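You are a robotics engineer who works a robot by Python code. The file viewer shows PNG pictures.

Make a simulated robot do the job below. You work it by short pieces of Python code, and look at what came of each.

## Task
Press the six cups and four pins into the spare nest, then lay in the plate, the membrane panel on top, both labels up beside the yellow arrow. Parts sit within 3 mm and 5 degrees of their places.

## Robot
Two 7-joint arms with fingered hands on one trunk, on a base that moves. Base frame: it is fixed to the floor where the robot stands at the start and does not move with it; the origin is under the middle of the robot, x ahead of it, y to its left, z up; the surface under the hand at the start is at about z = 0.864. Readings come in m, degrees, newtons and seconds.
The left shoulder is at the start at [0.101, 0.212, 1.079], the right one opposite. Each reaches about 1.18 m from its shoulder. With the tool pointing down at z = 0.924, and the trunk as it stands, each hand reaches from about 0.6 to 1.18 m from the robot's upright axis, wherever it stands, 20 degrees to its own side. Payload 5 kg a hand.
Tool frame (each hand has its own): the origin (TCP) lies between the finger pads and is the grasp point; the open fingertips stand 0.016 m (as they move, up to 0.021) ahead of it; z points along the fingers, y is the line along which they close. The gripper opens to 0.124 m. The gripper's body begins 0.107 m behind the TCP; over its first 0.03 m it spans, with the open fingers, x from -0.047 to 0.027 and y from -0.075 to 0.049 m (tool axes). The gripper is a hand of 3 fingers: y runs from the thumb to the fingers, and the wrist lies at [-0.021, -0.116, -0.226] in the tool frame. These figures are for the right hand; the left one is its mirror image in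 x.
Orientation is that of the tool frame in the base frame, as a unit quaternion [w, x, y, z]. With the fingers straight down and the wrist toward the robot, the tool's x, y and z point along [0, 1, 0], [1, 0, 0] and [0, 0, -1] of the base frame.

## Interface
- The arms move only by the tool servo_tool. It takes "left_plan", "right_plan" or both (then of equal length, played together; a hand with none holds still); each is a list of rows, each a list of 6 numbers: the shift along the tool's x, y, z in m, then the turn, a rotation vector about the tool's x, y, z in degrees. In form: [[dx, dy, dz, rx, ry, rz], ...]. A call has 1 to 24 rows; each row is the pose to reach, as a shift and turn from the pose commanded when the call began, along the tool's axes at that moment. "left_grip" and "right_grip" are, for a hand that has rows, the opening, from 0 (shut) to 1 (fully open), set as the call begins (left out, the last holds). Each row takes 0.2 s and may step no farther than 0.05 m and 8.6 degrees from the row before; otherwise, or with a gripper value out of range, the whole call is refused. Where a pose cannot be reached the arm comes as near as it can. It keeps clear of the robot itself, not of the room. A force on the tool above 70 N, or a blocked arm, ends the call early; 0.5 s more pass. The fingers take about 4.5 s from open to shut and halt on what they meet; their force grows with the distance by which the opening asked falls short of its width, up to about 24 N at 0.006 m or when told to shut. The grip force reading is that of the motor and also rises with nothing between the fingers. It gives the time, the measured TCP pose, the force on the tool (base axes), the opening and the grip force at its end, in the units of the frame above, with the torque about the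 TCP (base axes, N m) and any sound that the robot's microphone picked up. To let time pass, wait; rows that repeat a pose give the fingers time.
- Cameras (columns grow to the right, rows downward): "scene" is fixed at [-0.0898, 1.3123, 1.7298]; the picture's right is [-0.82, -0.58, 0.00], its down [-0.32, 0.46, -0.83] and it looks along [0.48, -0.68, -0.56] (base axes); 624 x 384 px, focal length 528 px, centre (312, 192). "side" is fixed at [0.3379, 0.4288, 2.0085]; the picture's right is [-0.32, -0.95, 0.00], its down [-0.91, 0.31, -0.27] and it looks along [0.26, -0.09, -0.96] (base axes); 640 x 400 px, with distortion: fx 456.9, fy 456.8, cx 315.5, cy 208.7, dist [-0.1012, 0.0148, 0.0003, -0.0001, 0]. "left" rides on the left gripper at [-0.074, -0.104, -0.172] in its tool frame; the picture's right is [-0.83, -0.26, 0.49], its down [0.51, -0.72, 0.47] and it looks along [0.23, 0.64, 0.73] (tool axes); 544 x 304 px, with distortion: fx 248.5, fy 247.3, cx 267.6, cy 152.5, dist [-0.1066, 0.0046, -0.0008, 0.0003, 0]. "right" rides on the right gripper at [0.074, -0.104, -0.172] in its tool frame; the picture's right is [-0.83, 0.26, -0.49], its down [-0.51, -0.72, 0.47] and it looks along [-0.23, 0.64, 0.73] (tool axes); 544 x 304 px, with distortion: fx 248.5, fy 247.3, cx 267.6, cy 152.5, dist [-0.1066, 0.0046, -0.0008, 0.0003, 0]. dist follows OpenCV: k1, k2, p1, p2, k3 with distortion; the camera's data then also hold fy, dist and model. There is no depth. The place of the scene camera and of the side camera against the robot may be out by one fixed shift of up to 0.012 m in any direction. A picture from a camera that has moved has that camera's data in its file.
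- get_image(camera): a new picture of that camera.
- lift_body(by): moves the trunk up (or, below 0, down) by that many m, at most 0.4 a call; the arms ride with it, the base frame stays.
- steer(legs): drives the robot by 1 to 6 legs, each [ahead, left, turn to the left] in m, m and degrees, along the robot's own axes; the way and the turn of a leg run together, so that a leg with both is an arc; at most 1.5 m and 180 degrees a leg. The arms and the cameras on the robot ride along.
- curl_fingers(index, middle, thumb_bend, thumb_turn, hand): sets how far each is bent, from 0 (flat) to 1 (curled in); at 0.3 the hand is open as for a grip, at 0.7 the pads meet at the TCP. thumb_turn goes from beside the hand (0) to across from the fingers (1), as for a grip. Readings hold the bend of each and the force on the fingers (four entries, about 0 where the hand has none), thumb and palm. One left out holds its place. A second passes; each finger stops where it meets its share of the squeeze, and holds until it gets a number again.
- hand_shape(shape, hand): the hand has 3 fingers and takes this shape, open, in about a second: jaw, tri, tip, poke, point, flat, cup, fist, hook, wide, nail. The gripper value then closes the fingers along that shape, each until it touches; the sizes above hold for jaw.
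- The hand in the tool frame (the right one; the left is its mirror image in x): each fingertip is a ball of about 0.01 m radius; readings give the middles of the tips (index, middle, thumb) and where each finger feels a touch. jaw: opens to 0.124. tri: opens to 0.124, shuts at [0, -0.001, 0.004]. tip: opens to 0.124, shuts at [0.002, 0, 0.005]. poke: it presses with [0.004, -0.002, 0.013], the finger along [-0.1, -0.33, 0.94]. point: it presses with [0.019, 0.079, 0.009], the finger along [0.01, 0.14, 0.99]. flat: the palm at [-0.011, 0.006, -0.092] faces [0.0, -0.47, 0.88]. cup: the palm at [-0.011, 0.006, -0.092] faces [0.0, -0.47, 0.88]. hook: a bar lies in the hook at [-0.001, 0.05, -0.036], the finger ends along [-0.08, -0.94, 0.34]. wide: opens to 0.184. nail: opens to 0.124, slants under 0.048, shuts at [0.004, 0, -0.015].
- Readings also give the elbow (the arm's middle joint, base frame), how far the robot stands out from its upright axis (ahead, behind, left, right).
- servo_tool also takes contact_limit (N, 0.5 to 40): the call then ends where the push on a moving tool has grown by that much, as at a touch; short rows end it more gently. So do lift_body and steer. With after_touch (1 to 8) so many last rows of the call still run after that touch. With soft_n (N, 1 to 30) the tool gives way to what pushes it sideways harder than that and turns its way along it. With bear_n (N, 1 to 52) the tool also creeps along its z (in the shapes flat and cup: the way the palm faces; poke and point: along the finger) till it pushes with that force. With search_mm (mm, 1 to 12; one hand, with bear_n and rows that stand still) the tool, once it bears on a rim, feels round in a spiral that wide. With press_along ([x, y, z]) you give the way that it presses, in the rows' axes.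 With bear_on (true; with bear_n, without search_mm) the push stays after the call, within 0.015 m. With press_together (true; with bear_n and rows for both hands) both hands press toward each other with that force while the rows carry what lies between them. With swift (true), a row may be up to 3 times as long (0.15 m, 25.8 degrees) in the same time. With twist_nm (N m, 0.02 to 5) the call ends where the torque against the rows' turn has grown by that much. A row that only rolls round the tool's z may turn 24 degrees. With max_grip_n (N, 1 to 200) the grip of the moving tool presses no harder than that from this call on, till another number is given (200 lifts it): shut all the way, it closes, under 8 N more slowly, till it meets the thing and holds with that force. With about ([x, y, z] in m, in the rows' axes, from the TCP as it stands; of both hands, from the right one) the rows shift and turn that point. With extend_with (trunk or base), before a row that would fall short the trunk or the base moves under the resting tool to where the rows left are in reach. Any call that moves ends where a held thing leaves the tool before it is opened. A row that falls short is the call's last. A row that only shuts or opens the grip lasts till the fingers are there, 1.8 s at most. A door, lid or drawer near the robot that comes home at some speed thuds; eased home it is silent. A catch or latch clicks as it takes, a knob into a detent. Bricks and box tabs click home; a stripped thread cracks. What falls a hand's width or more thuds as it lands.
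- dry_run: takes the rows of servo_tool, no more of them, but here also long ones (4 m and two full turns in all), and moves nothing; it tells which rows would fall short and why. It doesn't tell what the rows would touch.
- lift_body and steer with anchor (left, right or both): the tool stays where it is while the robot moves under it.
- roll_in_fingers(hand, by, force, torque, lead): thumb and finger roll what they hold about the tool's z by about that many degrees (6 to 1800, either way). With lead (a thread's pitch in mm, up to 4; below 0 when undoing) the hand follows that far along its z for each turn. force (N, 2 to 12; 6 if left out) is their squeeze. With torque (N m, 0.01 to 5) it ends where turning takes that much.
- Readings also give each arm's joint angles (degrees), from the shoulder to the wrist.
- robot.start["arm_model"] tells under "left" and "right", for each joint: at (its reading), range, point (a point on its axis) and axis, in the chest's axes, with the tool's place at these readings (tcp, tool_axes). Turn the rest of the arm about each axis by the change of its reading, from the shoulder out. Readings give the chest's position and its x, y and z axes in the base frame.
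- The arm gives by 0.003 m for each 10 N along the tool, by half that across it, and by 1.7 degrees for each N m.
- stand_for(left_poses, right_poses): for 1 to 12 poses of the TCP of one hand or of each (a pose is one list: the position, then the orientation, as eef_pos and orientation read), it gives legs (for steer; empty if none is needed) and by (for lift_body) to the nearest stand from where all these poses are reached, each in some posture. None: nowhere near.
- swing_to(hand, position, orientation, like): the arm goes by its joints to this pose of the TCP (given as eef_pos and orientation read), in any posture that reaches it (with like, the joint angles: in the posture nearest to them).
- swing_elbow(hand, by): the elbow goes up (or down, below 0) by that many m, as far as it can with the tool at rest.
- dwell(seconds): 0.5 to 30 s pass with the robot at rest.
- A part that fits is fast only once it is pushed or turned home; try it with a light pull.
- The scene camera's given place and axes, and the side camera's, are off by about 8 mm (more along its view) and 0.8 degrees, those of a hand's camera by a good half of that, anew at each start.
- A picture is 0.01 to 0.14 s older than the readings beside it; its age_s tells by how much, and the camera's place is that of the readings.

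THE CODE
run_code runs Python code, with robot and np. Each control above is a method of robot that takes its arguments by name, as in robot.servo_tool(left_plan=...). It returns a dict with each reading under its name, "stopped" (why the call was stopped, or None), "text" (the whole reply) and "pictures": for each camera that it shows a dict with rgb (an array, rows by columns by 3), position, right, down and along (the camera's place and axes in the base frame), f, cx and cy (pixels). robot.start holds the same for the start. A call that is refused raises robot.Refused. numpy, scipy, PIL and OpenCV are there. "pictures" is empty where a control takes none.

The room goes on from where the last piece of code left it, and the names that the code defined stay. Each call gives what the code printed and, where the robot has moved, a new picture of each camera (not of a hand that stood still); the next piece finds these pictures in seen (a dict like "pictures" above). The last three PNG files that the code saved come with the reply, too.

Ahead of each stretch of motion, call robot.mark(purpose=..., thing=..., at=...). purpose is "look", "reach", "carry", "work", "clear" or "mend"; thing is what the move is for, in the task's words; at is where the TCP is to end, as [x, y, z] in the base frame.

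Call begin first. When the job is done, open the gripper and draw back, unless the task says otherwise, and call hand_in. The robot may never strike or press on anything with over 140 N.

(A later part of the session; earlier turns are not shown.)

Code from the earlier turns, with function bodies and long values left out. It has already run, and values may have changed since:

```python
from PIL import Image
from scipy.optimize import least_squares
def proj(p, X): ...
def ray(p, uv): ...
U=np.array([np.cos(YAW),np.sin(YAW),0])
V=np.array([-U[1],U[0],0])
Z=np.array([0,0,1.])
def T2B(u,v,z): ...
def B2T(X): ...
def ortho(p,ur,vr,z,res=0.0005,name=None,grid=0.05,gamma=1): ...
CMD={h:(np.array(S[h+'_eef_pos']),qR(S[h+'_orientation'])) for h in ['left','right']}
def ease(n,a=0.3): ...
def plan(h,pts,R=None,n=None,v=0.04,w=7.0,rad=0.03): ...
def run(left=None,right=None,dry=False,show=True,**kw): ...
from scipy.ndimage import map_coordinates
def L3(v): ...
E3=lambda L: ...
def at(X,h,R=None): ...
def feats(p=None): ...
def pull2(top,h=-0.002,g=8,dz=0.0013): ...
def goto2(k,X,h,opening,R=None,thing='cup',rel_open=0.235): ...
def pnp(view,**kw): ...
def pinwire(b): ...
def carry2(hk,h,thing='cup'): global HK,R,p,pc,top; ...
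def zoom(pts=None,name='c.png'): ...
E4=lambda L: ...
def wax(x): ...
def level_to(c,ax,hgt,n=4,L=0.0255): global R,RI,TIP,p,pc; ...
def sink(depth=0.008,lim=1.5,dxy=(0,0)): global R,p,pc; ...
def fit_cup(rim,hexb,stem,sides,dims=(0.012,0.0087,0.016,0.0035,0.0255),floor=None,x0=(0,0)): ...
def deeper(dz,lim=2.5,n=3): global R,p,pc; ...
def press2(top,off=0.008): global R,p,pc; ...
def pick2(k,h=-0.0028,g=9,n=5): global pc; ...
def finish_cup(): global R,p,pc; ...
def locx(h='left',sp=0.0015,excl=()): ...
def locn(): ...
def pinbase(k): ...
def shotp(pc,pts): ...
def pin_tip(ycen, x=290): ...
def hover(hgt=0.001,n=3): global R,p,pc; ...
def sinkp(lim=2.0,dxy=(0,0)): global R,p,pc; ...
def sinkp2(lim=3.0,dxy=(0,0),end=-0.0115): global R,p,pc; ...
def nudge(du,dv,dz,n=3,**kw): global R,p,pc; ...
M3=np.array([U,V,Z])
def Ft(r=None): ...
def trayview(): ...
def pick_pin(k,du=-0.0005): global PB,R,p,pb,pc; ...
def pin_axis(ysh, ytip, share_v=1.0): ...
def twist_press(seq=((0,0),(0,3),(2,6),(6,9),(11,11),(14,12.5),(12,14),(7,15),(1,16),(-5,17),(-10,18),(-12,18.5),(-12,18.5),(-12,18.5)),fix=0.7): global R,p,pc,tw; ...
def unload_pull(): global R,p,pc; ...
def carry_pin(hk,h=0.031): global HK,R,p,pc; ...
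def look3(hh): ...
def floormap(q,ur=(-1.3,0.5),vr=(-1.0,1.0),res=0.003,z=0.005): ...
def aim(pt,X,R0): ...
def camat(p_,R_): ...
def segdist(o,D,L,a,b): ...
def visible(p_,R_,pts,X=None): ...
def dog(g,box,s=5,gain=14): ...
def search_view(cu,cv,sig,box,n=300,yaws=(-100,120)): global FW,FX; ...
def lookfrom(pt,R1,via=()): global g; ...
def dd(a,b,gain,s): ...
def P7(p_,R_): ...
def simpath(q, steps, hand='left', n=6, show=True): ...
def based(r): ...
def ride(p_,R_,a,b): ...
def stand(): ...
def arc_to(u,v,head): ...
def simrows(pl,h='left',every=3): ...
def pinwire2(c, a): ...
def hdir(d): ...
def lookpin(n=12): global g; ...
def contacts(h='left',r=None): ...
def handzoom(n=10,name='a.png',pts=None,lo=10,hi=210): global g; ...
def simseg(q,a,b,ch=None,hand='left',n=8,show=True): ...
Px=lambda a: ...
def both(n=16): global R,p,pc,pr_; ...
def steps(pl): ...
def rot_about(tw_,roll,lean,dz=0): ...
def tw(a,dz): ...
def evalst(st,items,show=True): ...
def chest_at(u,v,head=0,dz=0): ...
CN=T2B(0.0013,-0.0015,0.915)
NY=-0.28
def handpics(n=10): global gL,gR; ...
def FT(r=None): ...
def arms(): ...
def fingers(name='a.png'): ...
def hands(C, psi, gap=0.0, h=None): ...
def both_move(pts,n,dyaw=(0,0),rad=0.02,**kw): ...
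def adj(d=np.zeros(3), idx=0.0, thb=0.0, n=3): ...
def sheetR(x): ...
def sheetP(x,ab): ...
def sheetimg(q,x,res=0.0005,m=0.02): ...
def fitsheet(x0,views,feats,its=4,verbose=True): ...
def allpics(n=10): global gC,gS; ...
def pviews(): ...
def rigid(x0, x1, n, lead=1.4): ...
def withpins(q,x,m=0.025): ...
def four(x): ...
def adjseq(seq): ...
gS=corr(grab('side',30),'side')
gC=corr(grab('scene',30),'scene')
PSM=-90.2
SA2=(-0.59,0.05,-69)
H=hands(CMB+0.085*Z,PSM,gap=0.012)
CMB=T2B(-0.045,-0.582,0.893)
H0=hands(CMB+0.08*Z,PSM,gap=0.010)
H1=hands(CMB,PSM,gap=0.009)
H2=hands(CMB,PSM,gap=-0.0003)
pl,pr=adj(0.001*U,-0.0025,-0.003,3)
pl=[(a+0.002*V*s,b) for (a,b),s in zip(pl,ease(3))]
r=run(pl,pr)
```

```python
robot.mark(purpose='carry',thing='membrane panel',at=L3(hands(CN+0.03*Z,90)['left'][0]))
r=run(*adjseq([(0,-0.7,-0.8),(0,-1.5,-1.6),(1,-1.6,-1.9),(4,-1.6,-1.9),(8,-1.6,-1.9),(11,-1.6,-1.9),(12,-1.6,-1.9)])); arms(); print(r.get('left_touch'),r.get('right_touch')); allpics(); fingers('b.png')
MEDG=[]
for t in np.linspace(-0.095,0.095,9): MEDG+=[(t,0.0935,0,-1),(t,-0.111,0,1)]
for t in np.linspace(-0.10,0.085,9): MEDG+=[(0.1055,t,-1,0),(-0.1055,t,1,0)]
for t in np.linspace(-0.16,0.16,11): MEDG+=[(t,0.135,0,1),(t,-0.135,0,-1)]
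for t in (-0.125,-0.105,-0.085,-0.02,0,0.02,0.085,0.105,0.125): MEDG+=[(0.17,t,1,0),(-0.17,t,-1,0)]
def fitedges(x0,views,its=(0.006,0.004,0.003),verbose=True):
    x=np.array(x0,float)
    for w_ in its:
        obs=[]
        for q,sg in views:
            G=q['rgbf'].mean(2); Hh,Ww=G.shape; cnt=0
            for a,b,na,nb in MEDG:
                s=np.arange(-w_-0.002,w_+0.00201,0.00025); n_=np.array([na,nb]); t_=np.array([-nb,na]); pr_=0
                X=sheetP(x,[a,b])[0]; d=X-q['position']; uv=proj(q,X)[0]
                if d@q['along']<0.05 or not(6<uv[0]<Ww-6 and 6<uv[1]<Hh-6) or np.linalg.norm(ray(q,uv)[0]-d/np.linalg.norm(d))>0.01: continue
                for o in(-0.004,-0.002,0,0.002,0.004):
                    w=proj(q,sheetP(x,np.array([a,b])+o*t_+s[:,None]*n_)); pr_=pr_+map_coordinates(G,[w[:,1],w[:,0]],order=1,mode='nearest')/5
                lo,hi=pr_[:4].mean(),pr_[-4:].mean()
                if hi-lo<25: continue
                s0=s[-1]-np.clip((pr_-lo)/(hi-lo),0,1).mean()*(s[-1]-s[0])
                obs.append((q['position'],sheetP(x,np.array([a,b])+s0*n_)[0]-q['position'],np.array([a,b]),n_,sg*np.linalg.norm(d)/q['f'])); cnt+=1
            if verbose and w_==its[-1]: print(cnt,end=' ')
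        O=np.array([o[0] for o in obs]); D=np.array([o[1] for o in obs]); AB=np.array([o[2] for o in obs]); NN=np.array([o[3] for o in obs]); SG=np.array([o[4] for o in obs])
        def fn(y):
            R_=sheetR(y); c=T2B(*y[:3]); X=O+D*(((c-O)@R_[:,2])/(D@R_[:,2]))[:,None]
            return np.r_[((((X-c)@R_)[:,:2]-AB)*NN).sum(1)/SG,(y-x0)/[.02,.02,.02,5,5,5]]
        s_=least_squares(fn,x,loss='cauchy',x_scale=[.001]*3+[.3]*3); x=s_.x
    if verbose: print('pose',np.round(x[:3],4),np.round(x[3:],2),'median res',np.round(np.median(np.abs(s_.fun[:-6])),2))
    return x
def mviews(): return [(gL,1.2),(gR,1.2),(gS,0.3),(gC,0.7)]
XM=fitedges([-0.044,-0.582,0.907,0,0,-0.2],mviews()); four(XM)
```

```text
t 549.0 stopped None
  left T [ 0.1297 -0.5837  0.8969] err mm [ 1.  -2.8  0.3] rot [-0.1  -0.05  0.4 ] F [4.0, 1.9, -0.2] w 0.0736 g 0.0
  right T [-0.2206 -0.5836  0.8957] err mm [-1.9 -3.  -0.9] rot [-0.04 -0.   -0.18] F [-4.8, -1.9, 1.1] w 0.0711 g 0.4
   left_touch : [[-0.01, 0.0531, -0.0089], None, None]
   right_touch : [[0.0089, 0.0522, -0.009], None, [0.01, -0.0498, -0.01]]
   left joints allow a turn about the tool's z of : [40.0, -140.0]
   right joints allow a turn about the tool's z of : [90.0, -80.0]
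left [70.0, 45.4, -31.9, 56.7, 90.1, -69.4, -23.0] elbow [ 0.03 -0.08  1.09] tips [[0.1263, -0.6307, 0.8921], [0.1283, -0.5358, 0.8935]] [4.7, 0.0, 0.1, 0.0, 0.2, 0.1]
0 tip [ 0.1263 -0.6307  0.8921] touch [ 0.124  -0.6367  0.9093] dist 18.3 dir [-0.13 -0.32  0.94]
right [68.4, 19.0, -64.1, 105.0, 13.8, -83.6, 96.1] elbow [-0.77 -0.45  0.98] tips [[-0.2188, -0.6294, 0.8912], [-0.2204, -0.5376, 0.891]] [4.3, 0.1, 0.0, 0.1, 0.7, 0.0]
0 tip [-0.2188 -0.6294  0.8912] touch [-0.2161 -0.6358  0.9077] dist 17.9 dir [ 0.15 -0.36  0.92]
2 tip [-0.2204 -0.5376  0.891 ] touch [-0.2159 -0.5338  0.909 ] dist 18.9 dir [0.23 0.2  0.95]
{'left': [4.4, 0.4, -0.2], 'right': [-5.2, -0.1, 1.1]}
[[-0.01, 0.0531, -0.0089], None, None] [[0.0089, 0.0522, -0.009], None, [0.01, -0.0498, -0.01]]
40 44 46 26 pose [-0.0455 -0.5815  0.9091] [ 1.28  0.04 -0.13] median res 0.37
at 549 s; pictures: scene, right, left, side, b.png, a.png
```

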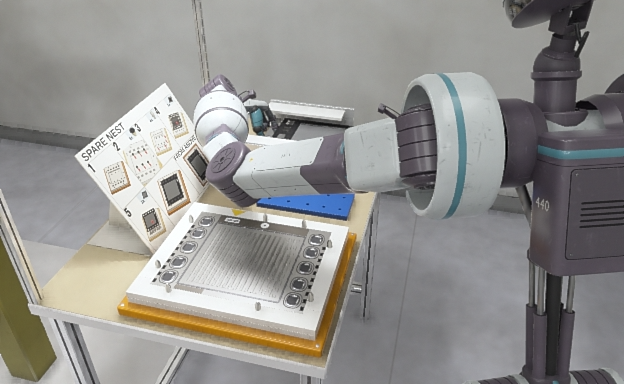

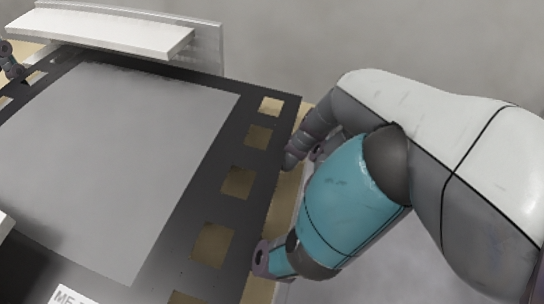

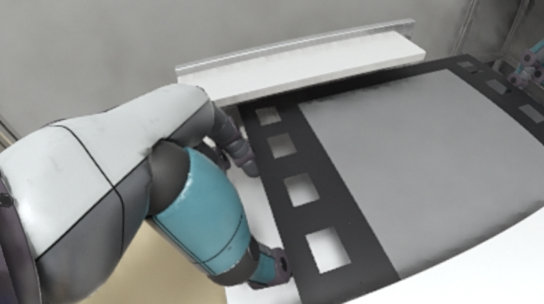

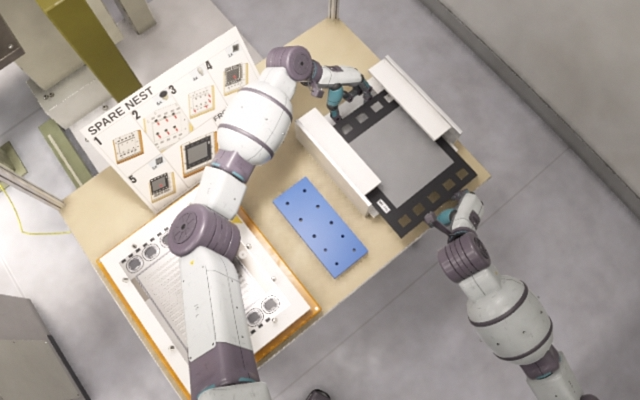

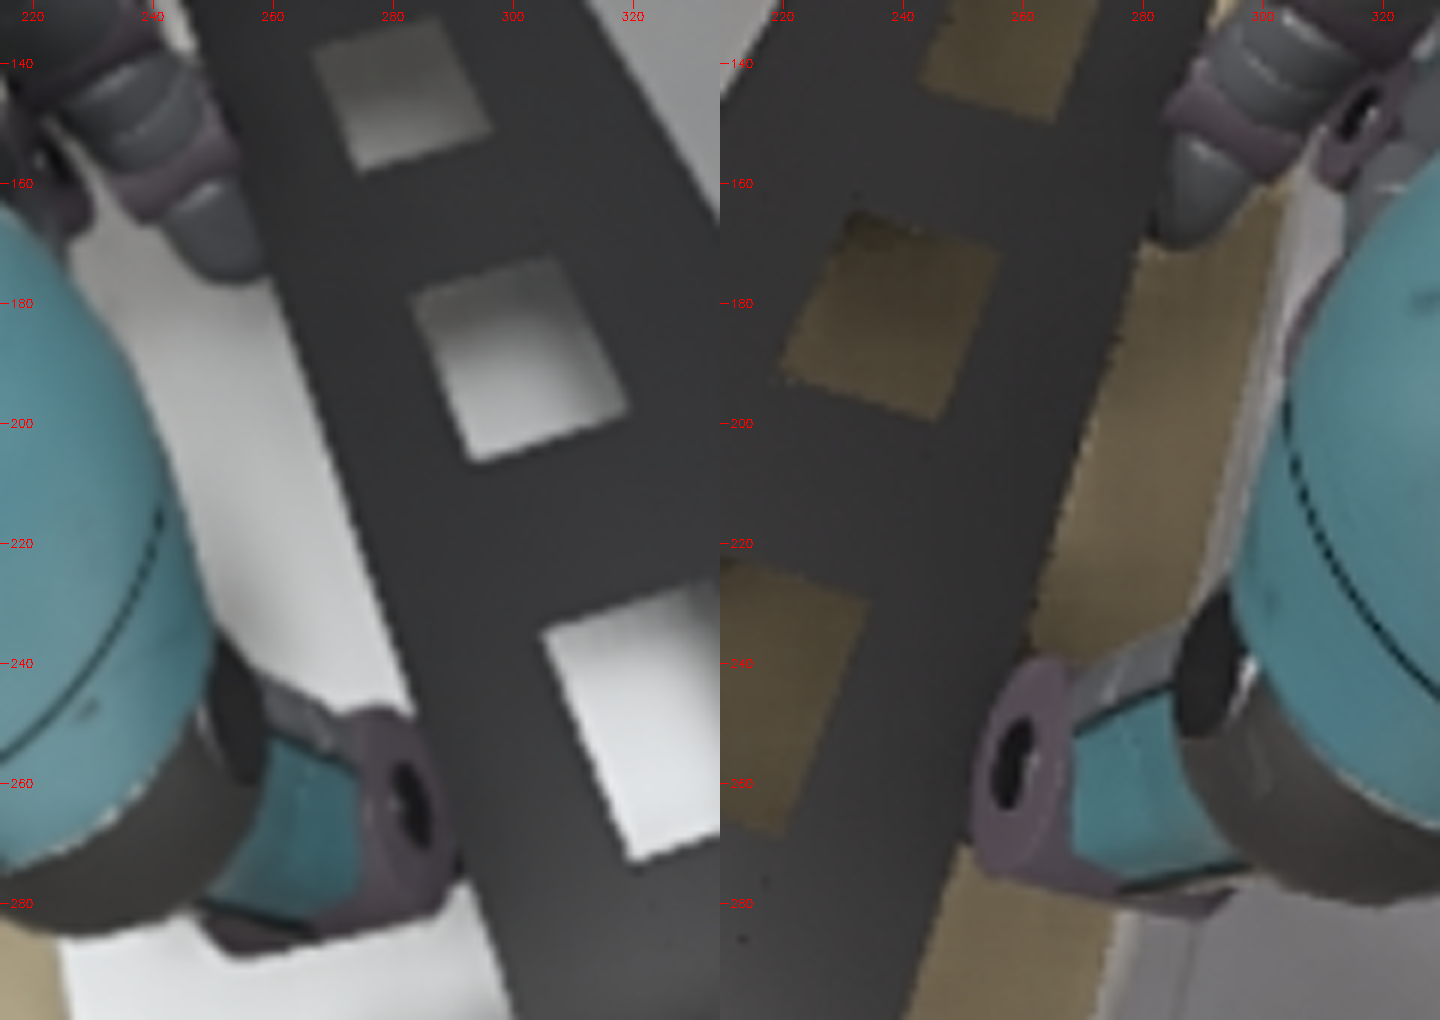

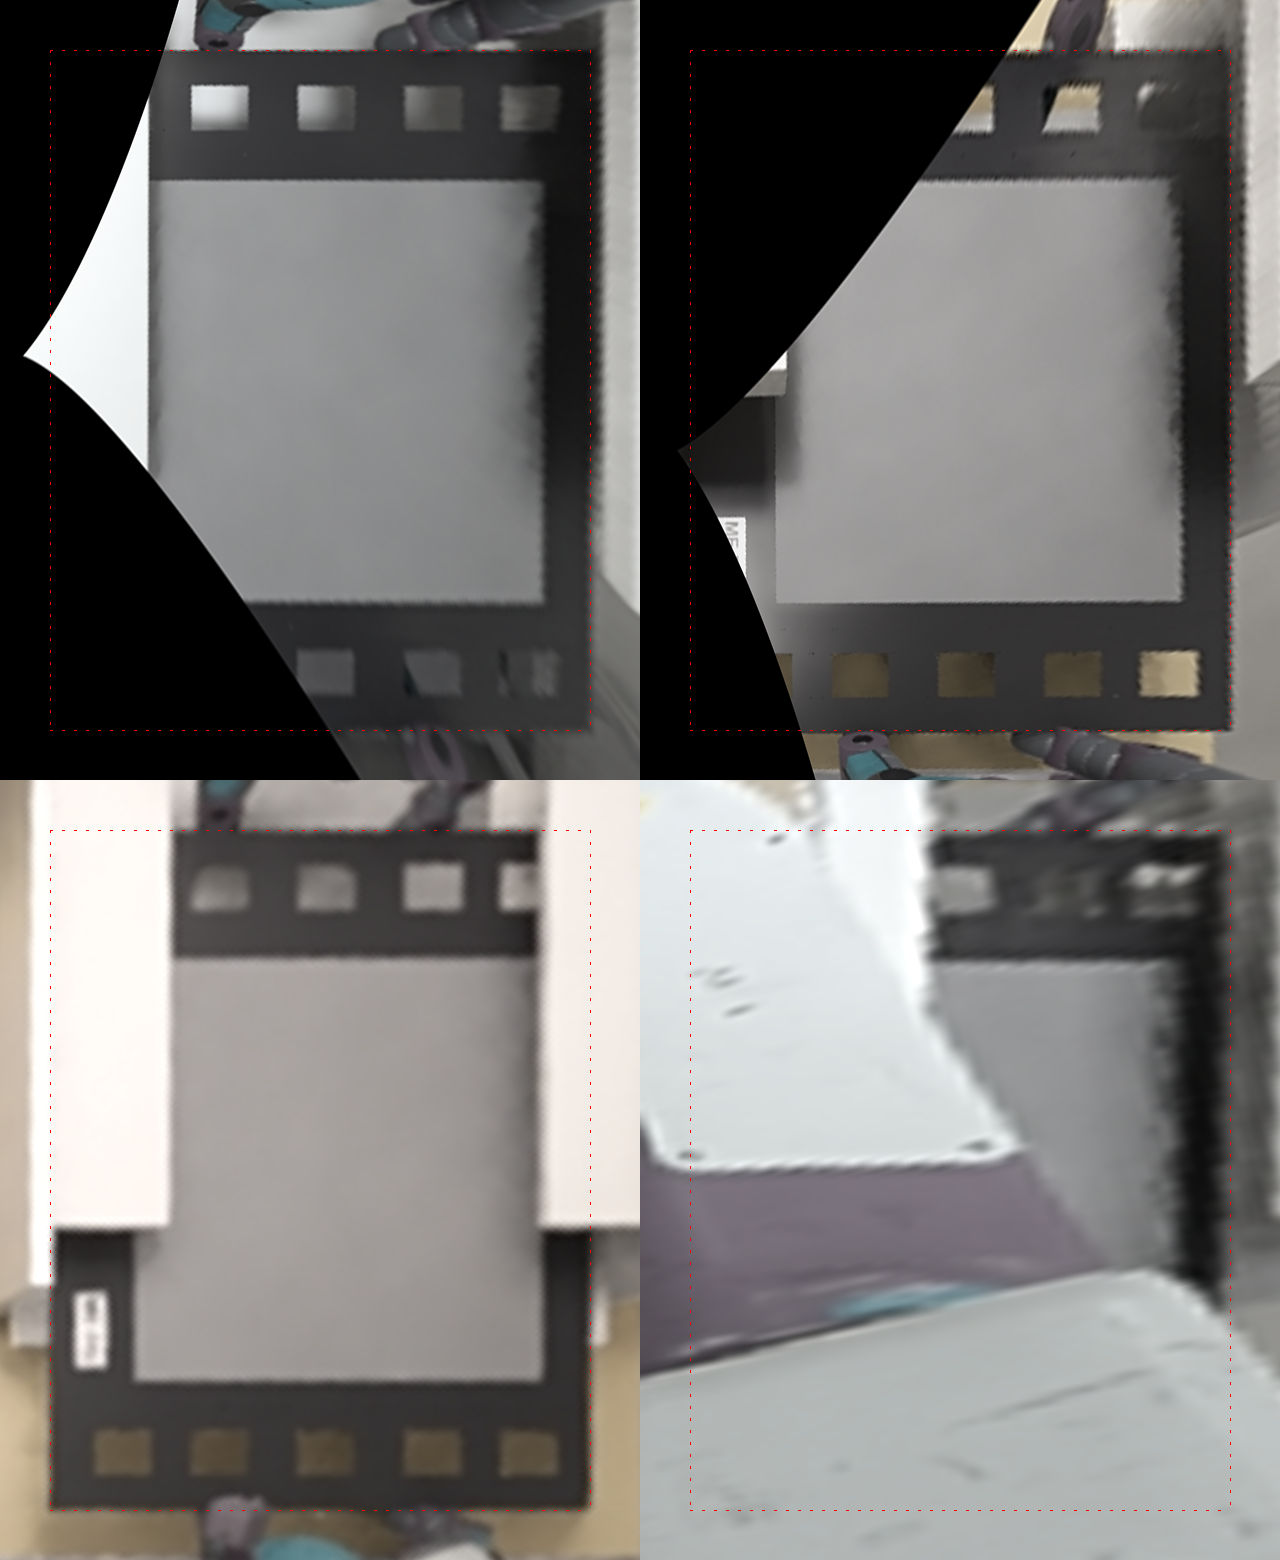

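```python
d=-0.232*U+0.002*V+0.010*Z
pl,pr=adj(d,-0.0004,0.0,20); print(steps(pl)); simrows(pl,'left',10); simrows(pr,'right',10)
if 'short' not in run(pl,pr,dry=True)['text']:
    r=run(pl,pr); arms(); print(r.get('left_touch'),r.get('right_touch'),r.get('heard')); allpics(); fingers('b.png')
    XM=fitedges(XM+np.r_[M3@d,0,0,0],mviews()[:3])
```

```text
(np.float64(0.015), np.float64(0.0))
[ 0.01 -0.58  0.9 ] [ 65.  51. -39.  78.  89. -61.  -6.] 0.0 elbow [ 0.04 -0.03  1.08] wrist [ 0.13 -0.47  1.1 ] cam [ 0.02 -0.48  1.09]
[-0.1  -0.58  0.91] [ 65.  53. -47.  93.  82. -54.  11.] 0.0 elbow [ 0.05 -0.02  1.09] wrist [ 0.01 -0.46  1.1 ] cam [-0.09 -0.47  1.09]
[-0.33 -0.58  0.9 ] [ 68.  34. -66. 118.  19. -81.  99.] 0.0 elbow [-0.89 -0.46  1.02] wrist [-0.45 -0.47  1.1 ] cam [-0.34 -0.48  1.09]
[-0.45 -0.58  0.91] [ 61.  48. -59. 127.  22. -76.  97.] 0.0 elbow [-1.   -0.42  1.04] wrist [-0.57 -0.46  1.1 ] cam [-0.46 -0.48  1.09]
every row is in reach
left fingertips at the last pose, as now bent (base frame): [[0.656, 0.02, 0.901], [0.675, 0.081, 0.952], [0.626, 0.11, 0.902]]
right fingertips at the last pose, as now bent (base frame): [[0.334, -0.096, 0.901], [0.281, -0.062, 0.954], [0.301, -0.01, 0.902]]
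t 553.5 stopped None
  left T [-0.1013 -0.5807  0.9054] err mm [ 1.9 -1.5 -1.2] rot [-0.04  0.08  0.5 ] F [4.4, 0.9, -0.1] w 0.0753 g 0.1
  right T [-0.4504 -0.5801  0.9054] err mm [-0.7 -0.9 -1.2] rot [-0.13 -0.13 -0.45] F [-5.1, -1.4, -0.8] w 0.0719 g 1.0
   left_touch : [[-0.0089, 0.0531, -0.0084], None, None]
   right_touch : [[0.0093, 0.0511, -0.0092], None, [0.0101, -0.0509, -0.0111]]
   left joints allow a turn about the tool's z of : [160.0, -170.0]
   right joints allow a turn about the tool's z of : [80.0, -70.0]
left [60.0, 48.4, -37.6, 92.8, 77.5, -59.2, 10.1] elbow [ 0.03 -0.03  1.05] tips [[-0.1041, -0.6285, 0.9004], [-0.1025, -0.5329, 0.9021]] [4.7, 0.1, 0.0, 0.0, 0.4, 0.0]
0 tip [-0.1041 -0.6285  0.9004] touch [-0.1063 -0.6338  0.9168] dist 17.3 dir [-0.13 -0.3   0.94]
right [59.1, 47.1, -56.5, 126.8, 21.2, -77.1, 95.1] elbow [-1.   -0.41  1.03] tips [[-0.4487, -0.6259, 0.901], [-0.45, -0.5328, 0.9019]] [4.3, 0.1, 0.0, 0.1, 0.7, 0.0]
0 tip [-0.4487 -0.6259  0.901 ] touch [-0.4457 -0.6311  0.9178] dist 17.9 dir [ 0.17 -0.29  0.94]
2 tip [-0.45   -0.5328  0.9019] touch [-0.4462 -0.5291  0.9196] dist 18.5 dir [0.21 0.2  0.96]
{'left': [4.4, -0.7, -0.1], 'right': [-5.3, 0.4, -0.8]}
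[[-0.0089, 0.0531, -0.0084], None, None] [[0.0093, 0.0511, -0.0092], None, [0.0101, -0.0509, -0.0111]] None
48 44 76 pose [-0.2768 -0.5792  0.9188] [ 2.11  0.21 -0.07] median res 0.44
at 553 s; pictures: scene, right, left, side, b.png
```

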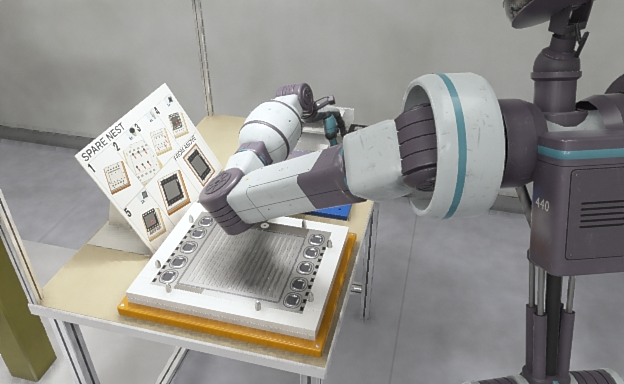

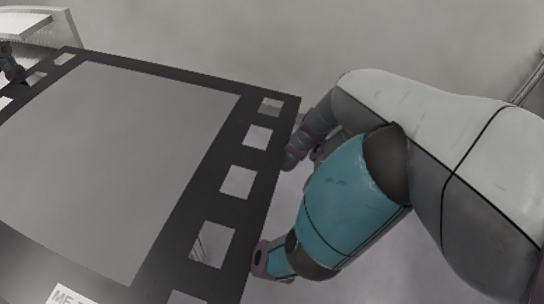

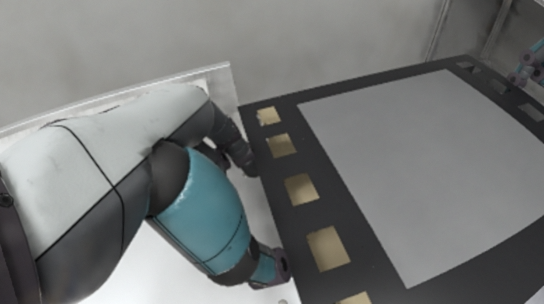

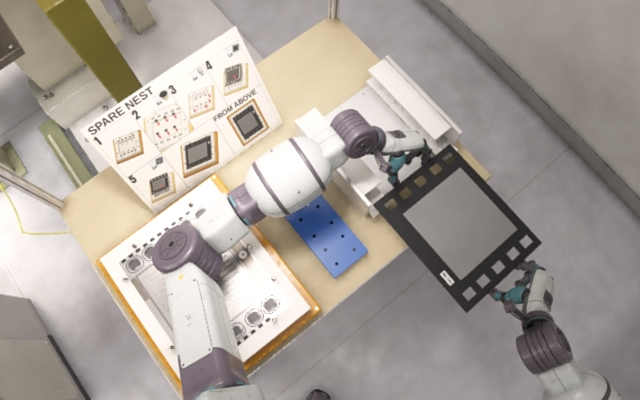

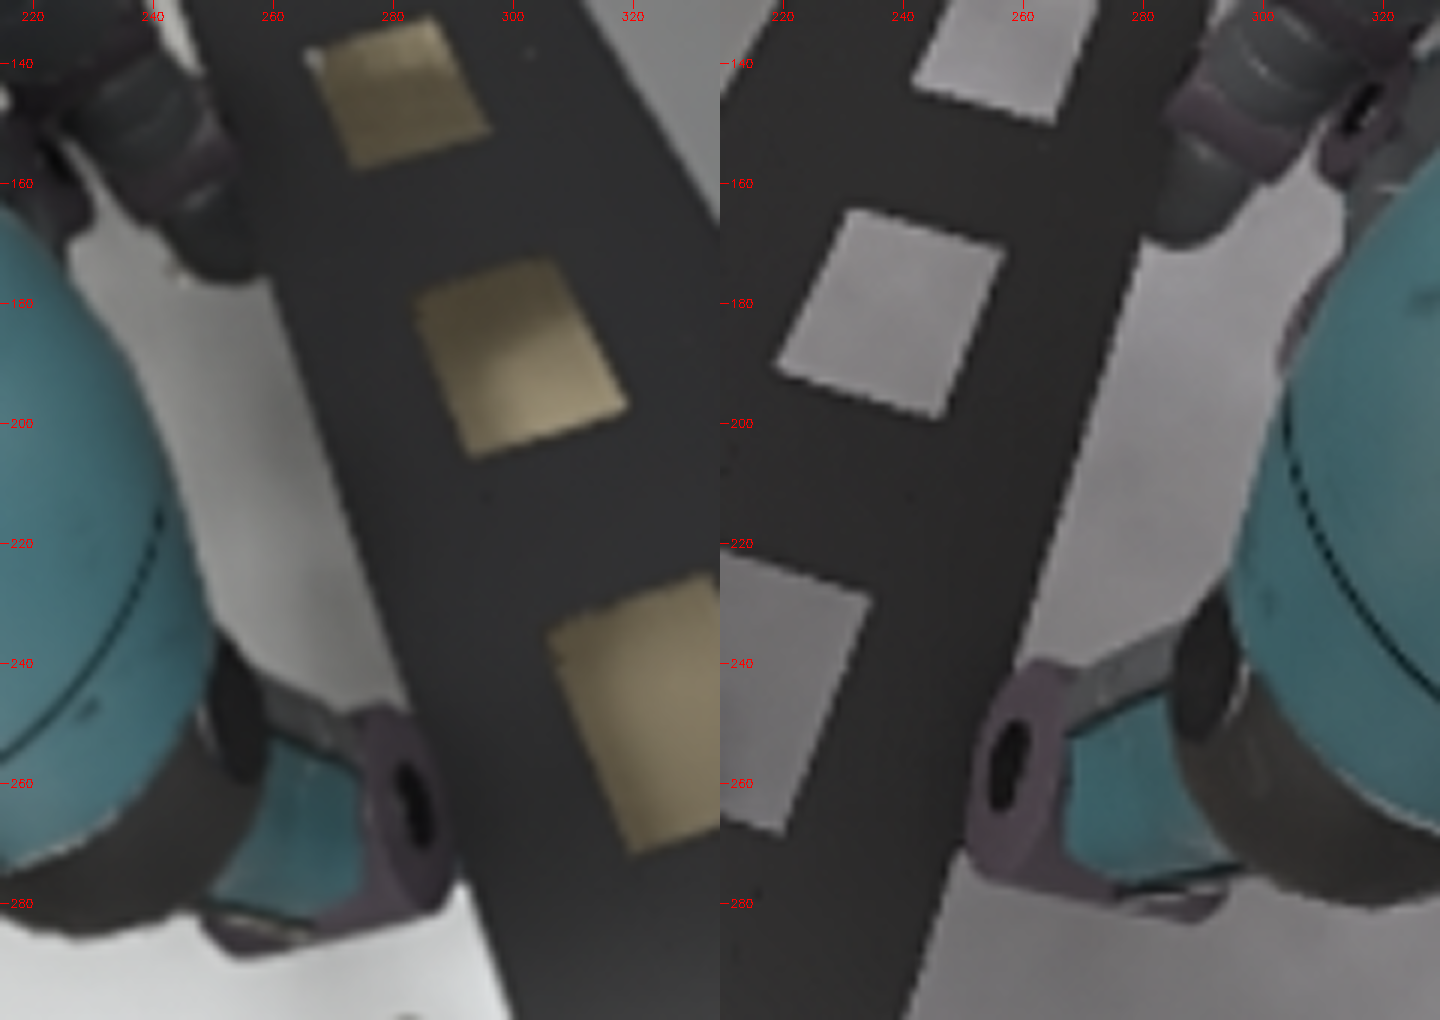

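```python
def rigidpath(x0,xs):
    R0=sheetR(x0); c0=T2B(*x0[:3]); P={'left':[],'right':[]}
    for x in xs:
        Q=sheetR(x)@R0.T
        for h in P: P[h].append((T2B(*x[:3])+Q@(CMD[h][0]-c0),Q@CMD[h][1]))
    return P['left'],P['right']
def sm(t): t=np.clip(t,0,1); return t*t*(3-2*t)
s=stand(); c1=np.array(s[:2])+0.72*np.array([np.cos(np.radians(s[2])),np.sin(np.radians(s[2]))]); print(c1)
n=20; xs=[]
for i in range(1,n+1):
    t=i/n; a=sm(t/0.7); b=sm((t-0.35)/0.65)
    xs.append(XM+np.r_[(c1-XM[:2])*b,0.12*a,-1.5*b,0,(s[2]+90)*b])
pl,pr=rigidpath(XM,xs); print(steps(pl),steps(pr)); print(np.round(xs[6:12],3)); simrows(pl,'left',5); simrows(pr,'right',5)
if 'short' not in run(pl,pr,dry=True)['text']:
    r=run(pl,pr); arms(); print(r.get('left_touch'),r.get('right_touch'),r.get('heard')); allpics(); fingers('b.png')
    XM=fitedges(xs[-1],mviews()[:3])
```

```text
[-0.3376 -0.6285]
(np.float64(0.013), np.float64(2.4)) (np.float64(0.015), np.float64(2.4))
[[-0.277 -0.579  0.979  2.113  0.214 -0.073]
 [-0.278 -0.58   0.992  2.088  0.214  0.271]
 [-0.281 -0.582  1.004  2.017  0.214  1.23 ]
 [-0.285 -0.586  1.015  1.91   0.214  2.691]
 [-0.291 -0.59   1.025  1.774  0.214  4.543]
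 [-0.297 -0.595  1.032  1.618  0.214  6.674]]
[-0.1  -0.58  0.94] [ 69.  54. -49.  95.  84. -55.  13.] 0.0 elbow [ 0.06 -0.03  1.11] wrist [ 0.01 -0.46  1.14] cam [-0.09 -0.47  1.13]
[-0.11 -0.58  1.  ] [ 76.  57. -53.  99.  84. -56.  21.] 0.0 elbow [ 0.07 -0.02  1.15] wrist [ 0.   -0.46  1.2 ] cam [-0.11 -0.47  1.19]
[-0.15 -0.57  1.03] [ 79.  60. -58. 109.  69. -54.  46.] 0.0 elbow [ 0.08 -0.01  1.17] wrist [-0.06 -0.43  1.22] cam [-0.17 -0.46  1.21]
[-0.17 -0.57  1.03] [ 80.  59. -60. 115.  59. -56.  62.] 0.0 elbow [ 0.08 -0.02  1.17] wrist [-0.11 -0.42  1.22] cam [-0.21 -0.46  1.21]
[-0.45 -0.58  0.94] [ 70.  50. -65. 129.  26. -78. 100.] 0.0 elbow [-1.   -0.44  1.08] wrist [-0.57 -0.46  1.14] cam [-0.46 -0.48  1.13]
[-0.46 -0.59  1.  ] [ 81.  54. -69. 130.  36. -75.  99.] 0.0 elbow [-1.02 -0.46  1.15] wrist [-0.58 -0.49  1.2 ] cam [-0.47 -0.49  1.19]
[-0.49 -0.65  1.03] [ 81.  59. -64. 122.  49. -62.  78.] 0.0 elbow [-1.05 -0.45  1.17] wrist [-0.63 -0.57  1.22] cam [-0.52 -0.55  1.21]
[-0.5  -0.69  1.03] [ 80.  59. -61. 115.  58. -56.  63.] 0.0 elbow [-1.05 -0.44  1.17] wrist [-0.65 -0.62  1.22] cam [-0.54 -0.59  1.21]
every row is in reach
left fingertips at the last pose, as now bent (base frame): [[0.6, 0.013, 1.022], [0.595, 0.078, 1.072], [0.54, 0.087, 1.021]]
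right fingertips at the last pose, as now bent (base frame): [[0.339, -0.207, 1.022], [0.277, -0.193, 1.073], [0.279, -0.137, 1.021]]
t 558.0 stopped None
  left T [-0.1743 -0.5703  1.0259] err mm [ 1.2 -2.8 -0.7] rot [-0.14 -0.04  0.33] F [3.5, 3.1, -0.2] w 0.073 g 0.0
  right T [-0.5012 -0.6901  1.026 ] err mm [-1.6 -1.4 -0.6] rot [ 0.07 -0.07 -0.35] F [-3.8, -2.9, -0.2] w 0.072 g 0.1
   left_touch : [[-0.0084, 0.0532, -0.0094], None, None]
   right_touch : [[0.0069, 0.0528, -0.0093], None, [0.0105, -0.0505, -0.012]]
   left joints allow a turn about the tool's z of : [210.0, -120.0]
   right joints allow a turn about the tool's z of : [120.0, -210.0]
left [63.0, 50.4, -37.1, 114.4, 54.5, -67.7, 53.4] elbow [ 0.04 -0.02  1.07] tips [[-0.1605, -0.6148, 1.0227], [-0.1932, -0.5257, 1.0214]] [5.0, 0.0, 0.1, 0.0, 0.1, 0.0]
0 tip [-0.1605 -0.6148  1.0227] touch [-0.1599 -0.6213  1.0395] dist 18.1 dir [ 0.03 -0.36  0.93]
right [71.1, 55.7, -48.8, 114.7, 56.5, -61.7, 58.8] elbow [-1.04 -0.43  1.12] tips [[-0.4835, -0.7325, 1.0226], [-0.5174, -0.6458, 1.0214]] [4.5, 0.0, 0.1, 0.0, 0.4, 0.0]
0 tip [-0.4835 -0.7325  1.0226] touch [-0.4805 -0.7384  1.0387] dist 17.4 dir [ 0.17 -0.34  0.92]
2 tip [-0.5174 -0.6458  1.0214] touch [-0.5151 -0.641   1.04  ] dist 19.3 dir [0.12 0.25 0.96]
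{'left': [4.4, 1.7, -0.2], 'right': [-4.6, -1.4, -0.2]}
[[-0.0084, 0.0532, -0.0094], None, None] [[0.0069, 0.0528, -0.0093], None, [0.0105, -0.0505, -0.012]] None
50 45 76 pose [-0.3396 -0.6287  1.0408] [ 1.12 -0.03 20.31] median res 0.59
at 558 s; pictures: scene, right, left, side, b.png
```

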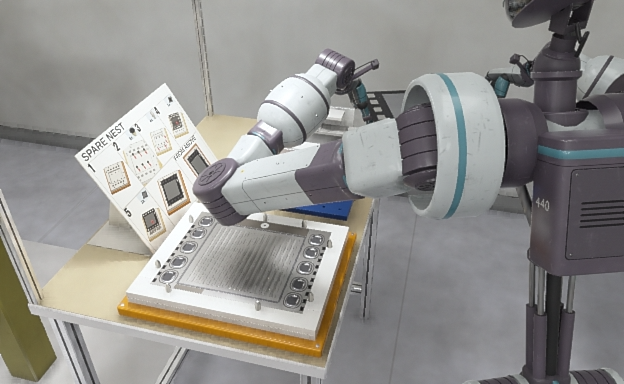

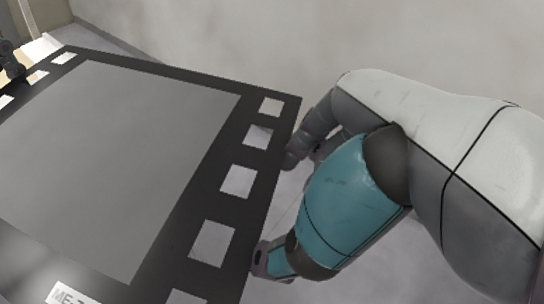

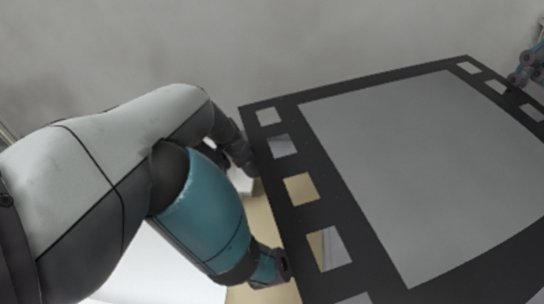

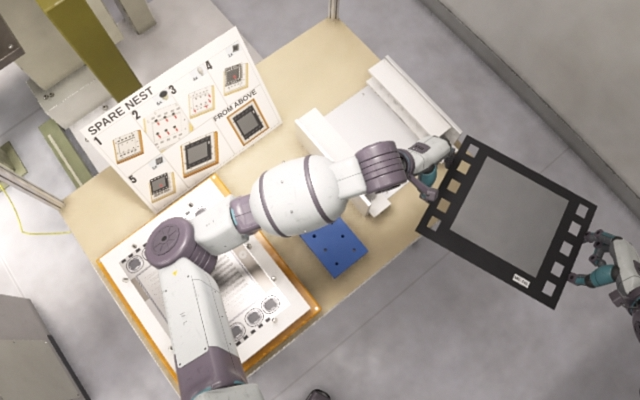

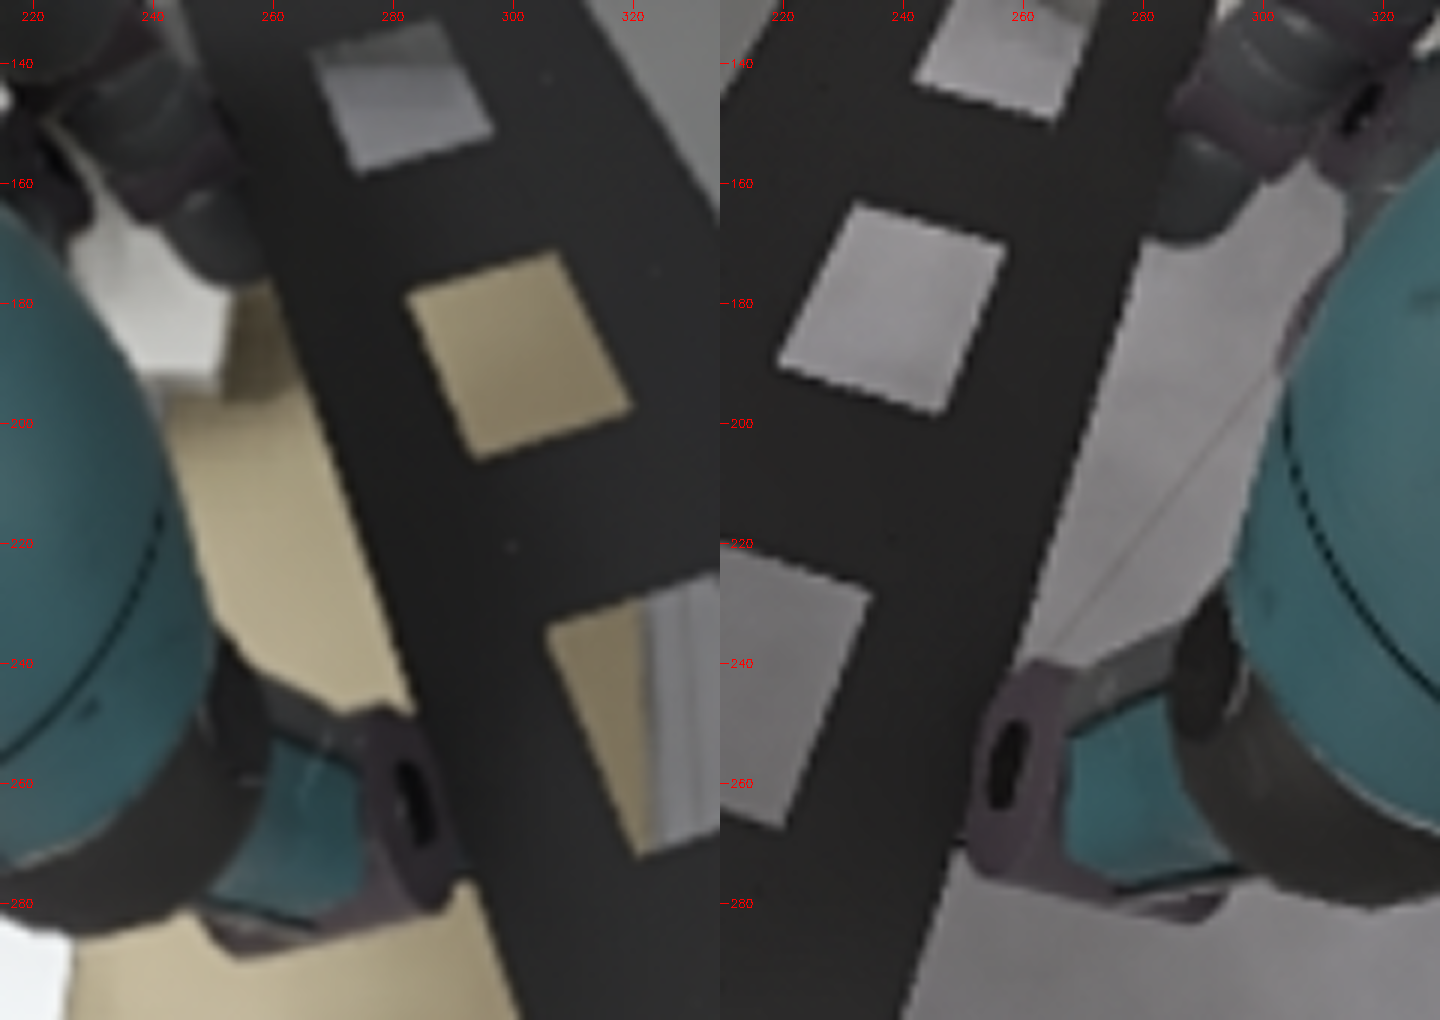

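```python
SC=(-0.575,-0.62,69); s_a=stand(); print(arc_to(*SC))
r=based(robot.steer(legs=[arc_to(*SC)])); arms(); print(r.get('left_touch'),r.get('right_touch'),r.get('heard')); allpics(); fingers('b.png')
s_b=stand(); c,Rn=ride(T2B(*XM[:3]),sheetR(XM),s_a,s_b)
XM=fitedges(np.r_[B2T(c),XM[3:5],XM[5]+s_b[2]-s_a[2]],[(gL,1.2),(gR,1.2),(gC,0.7)])
```

```text
[0.022504572956786283, -0.8609634361173646, 138.5532663882906]
t 565.7 None base [-0.5766 -0.6166] 69.14673361170938 chest [-0.5615 -0.5812  1.3033] [ 0.01  0.93 -0.37] [-0.484, 0.079] None
  left [-0.4819  0.1237  1.0256] [63.0, 50.4, -37.1, 114.4, 54.5, -67.6, 53.4] elbow [-1.   -0.15  1.07] [-5.5, 0.7, -0.3]
  right [-0.1556 -0.0005  1.025 ] [71.1, 55.6, -48.8, 114.6, 56.5, -61.7, 58.8] elbow [ 0.08 -0.55  1.12] [4.9, -0.1, 0.1]
left [63.0, 50.4, -37.1, 114.4, 54.5, -67.6, 53.4] elbow [-1.   -0.15  1.07] tips [[-0.463, 0.1663, 1.0223], [-0.4983, 0.0788, 1.0206]] [4.8, 0.0, 0.0, 0.1, 0.0, 0.0]
0 tip [-0.463   0.1663  1.0223] touch [-0.4592  0.17    1.0395] dist 18.0 dir [0.21 0.2  0.96]
right [71.1, 55.6, -48.8, 114.6, 56.5, -61.7, 58.8] elbow [ 0.08 -0.55  1.12] tips [[-0.1411, 0.0431, 1.0216], [-0.1725, -0.0445, 1.0204]] [4.5, 0.0, 0.1, 0.1, 0.5, 0.1]
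0 tip [-0.1411  0.0431  1.0216] touch [-0.1396  0.0499  1.0376] dist 17.4 dir [0.09 0.39 0.92]
2 tip [-0.1725 -0.0445  1.0204] touch [-0.1776 -0.0472  1.0395] dist 20.0 dir [-0.26 -0.13  0.96]
{'left': [-4.9, 2.6, -0.3], 'right': [4.6, -1.8, 0.1]}
[[-0.0092, 0.0517, -0.0095], None, None] [[0.007, 0.0531, -0.0091], None, [0.0107, -0.0511, -0.0125]] None
42 39 73 pose [-0.3191  0.0585  1.0389] [  0.57   0.11 159.33] median res 0.27
at 566 s; pictures: scene, right, left, side, b.png
```

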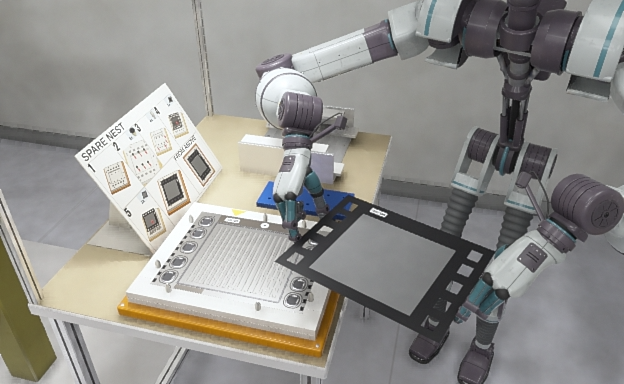

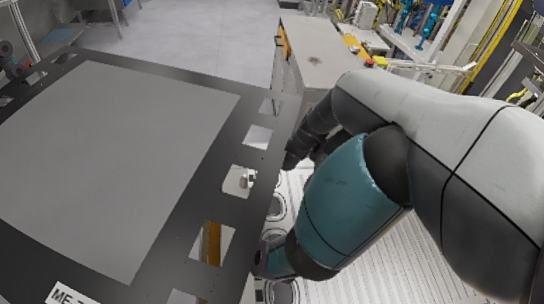

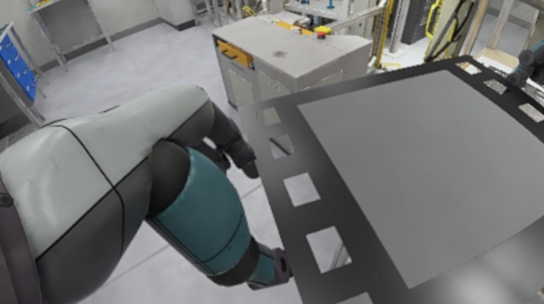

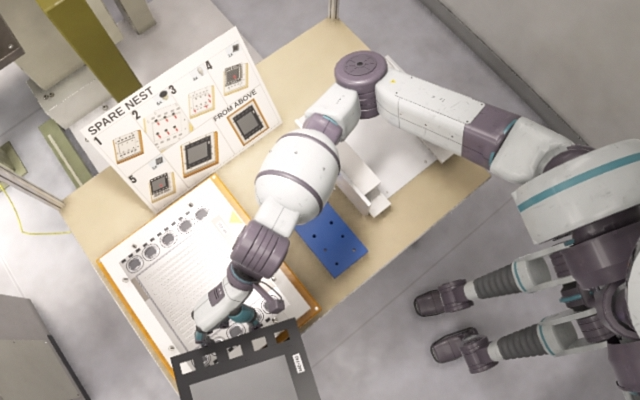

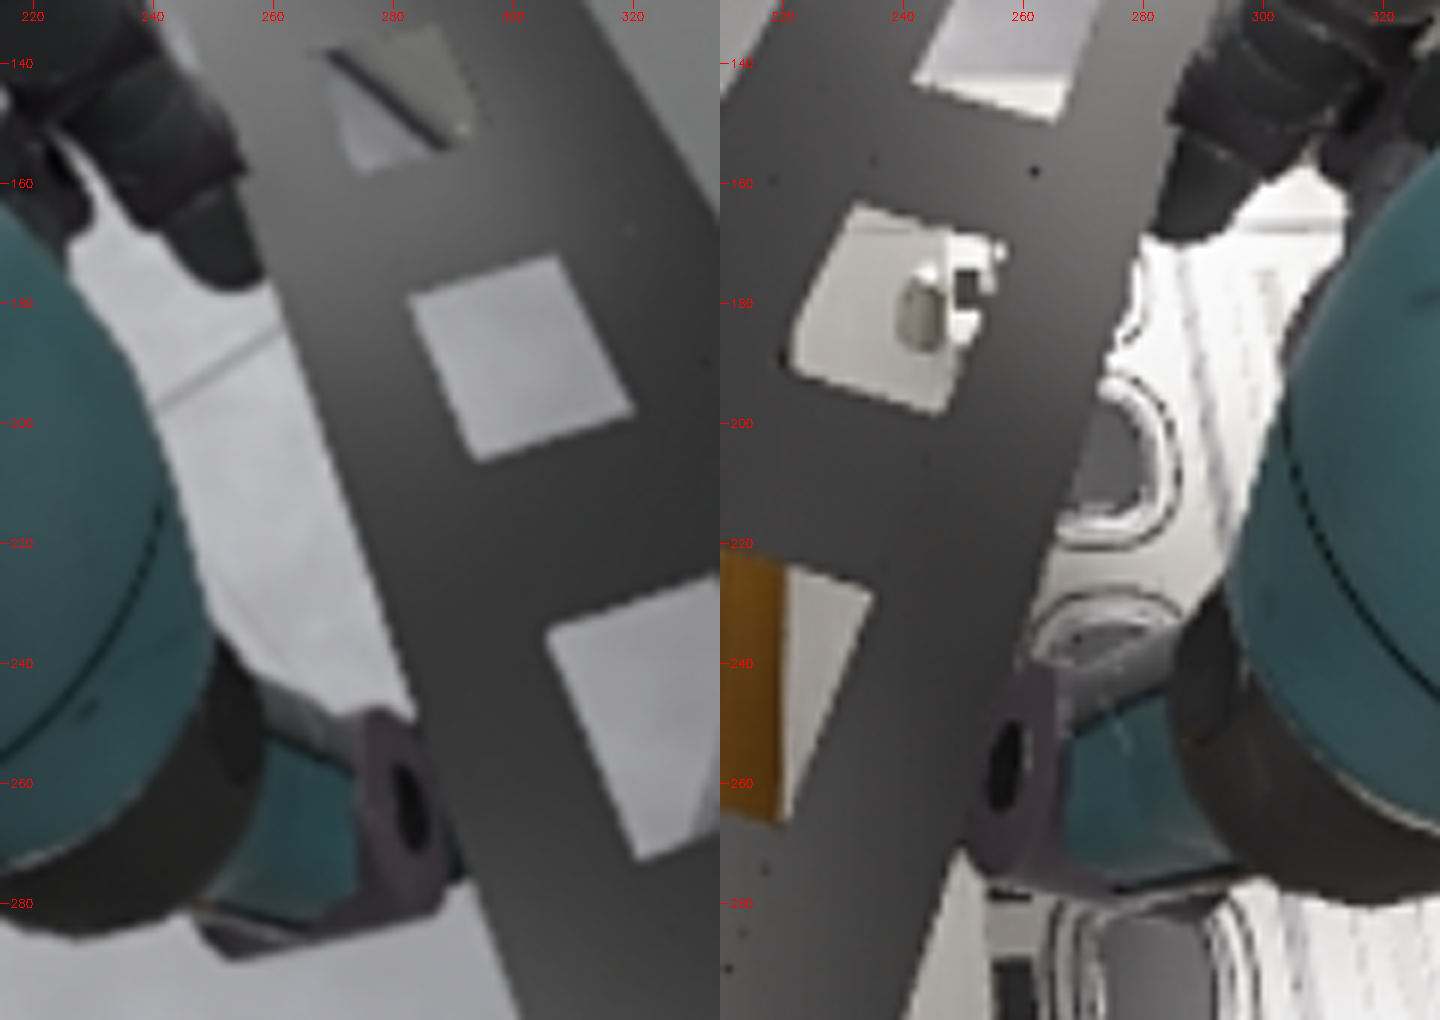

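```python
XT=np.array([0.0013,-0.0015,0.985,0.2,0,180+NY]); n=24; xs=[]
for i,e_ in enumerate(ease(n)):
    a=sm(((i+1)/n-0.3)/0.7); xs.append(XM+(XT-XM)*np.array([e_,e_,a,e_,e_,e_]))
pl,pr=rigidpath(XM,xs); print(steps(pl),steps(pr)); simrows(pl,'left',8); simrows(pr,'right',8)
if 'short' not in run(pl,pr,dry=True)['text']:
    r=run(pl,pr); arms(); print(r.get('left_touch'),r.get('right_touch'),r.get('heard')); allpics(); fingers('b.png')
    XM=fitedges(XT,mviews()); four(XM)
```

```text
(np.float64(0.019), np.float64(1.1)) (np.float64(0.019), np.float64(1.1))
[-0.4   0.09  1.03] [ 84.  50. -67. 117.  46. -64.  80.] 0.0 elbow [-0.97 -0.09  1.16] wrist [-0.54  0.    1.22] cam [-0.43 -0.01  1.21]
[-0.26  0.04  1.  ] [ 87.  32. -75. 114.  31. -78. 100.] 0.0 elbow [-0.83 -0.05  1.13] wrist [-0.39 -0.07  1.19] cam [-0.28 -0.07  1.18]
[-0.17  0.    0.97] [ 87.  20. -78. 107.  25. -85. 109.] 0.0 elbow [-0.73 -0.05  1.11] wrist [-0.29 -0.12  1.16] cam [-0.18 -0.11  1.16]
[-0.06 -0.    1.02] [ 77.  62. -54. 104.  74. -52.  38.] 0.0 elbow [ 0.1  -0.58  1.17] wrist [ 0.02 -0.15  1.22] cam [-0.08 -0.11  1.21]
[ 0.08 -0.    1.  ] [ 70.  56. -39.  80.  91. -62.   0.] 0.0 elbow [ 0.09 -0.56  1.13] wrist [ 0.19 -0.13  1.19] cam [ 0.08 -0.11  1.18]
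[0.18 0.   0.97] [ 75.  51. -37.  58.  96. -71. -22.] 0.0 elbow [ 0.07 -0.51  1.13] wrist [ 0.29 -0.12  1.16] cam [ 0.18 -0.11  1.15]
every row is in reach
left fingertips at the last pose, as now bent (base frame): [[0.362, 0.633, 0.969], [0.344, 0.572, 1.018], [0.392, 0.544, 0.966]]
right fingertips at the last pose, as now bent (base frame): [[0.687, 0.75, 0.968], [0.74, 0.714, 1.018], [0.718, 0.662, 0.966]]
t 571.0 stopped None
  left T [-0.1749  0.0027  0.9724] err mm [-0.7 -0.6  0.3] rot [0.17 0.04 0.12] F [-2.2, -1.8, -0.3] w 0.0739 g 0.1
  right T [0.1747 0.0001 0.9728] err mm [-0.3 -0.3  2. ] rot [ 0.08  0.18 -0.32] F [3.1, 1.5, -0.3] w 0.0722 g 0.6
   left_touch : [[-0.0099, 0.0531, -0.0091], None, None]
   right_touch : [[0.009, 0.0528, -0.0088], None, [0.0111, -0.051, -0.0104]]
   left joints allow a turn about the tool's z of : [90.0, -80.0]
   right joints allow a turn about the tool's z of : [150.0, -40.0]
left [68.6, 12.7, -57.4, 107.0, 11.3, -91.9, 89.7] elbow [-0.69 -0.13  0.99] tips [[-0.1723, 0.0502, 0.9699], [-0.1745, -0.0452, 0.967]] [3.0, 0.1, 0.0, 0.1, 0.0, 0.1]
0 tip [-0.1723  0.0502  0.9699] touch [-0.169   0.0552  0.9868] dist 17.9 dir [0.19 0.28 0.94]
right [77.0, 52.2, -41.3, 58.8, 99.5, -68.4, -21.4] elbow [ 0.08 -0.51  1.14] tips [[0.1735, 0.0457, 0.9698], [0.1739, -0.0471, 0.9678]] [2.5, 0.0, 0.0, 0.0, 0.4, 0.0]
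0 tip [0.1735 0.0457 0.9698] touch [0.1706 0.0524 0.9864] dist 18.2 dir [-0.16  0.37  0.92]
2 tip [ 0.1739 -0.0471  0.9678] touch [ 0.1688 -0.0514  0.9852] dist 18.6 dir [-0.27 -0.23  0.93]
{'left': [-2.7, -0.9, -0.3], 'right': [3.4, 0.3, -0.3]}
[[-0.0099, 0.0531, -0.0091], None, None] [[0.009, 0.0528, -0.0088], None, [0.0111, -0.051, -0.0104]] None
42 41 66 73 pose [ 0.001  -0.0011  0.9856] [ -0.54  -0.07 179.56] median res 0.47
at 571 s; pictures: scene, right, left, side, b.png, a.png
```

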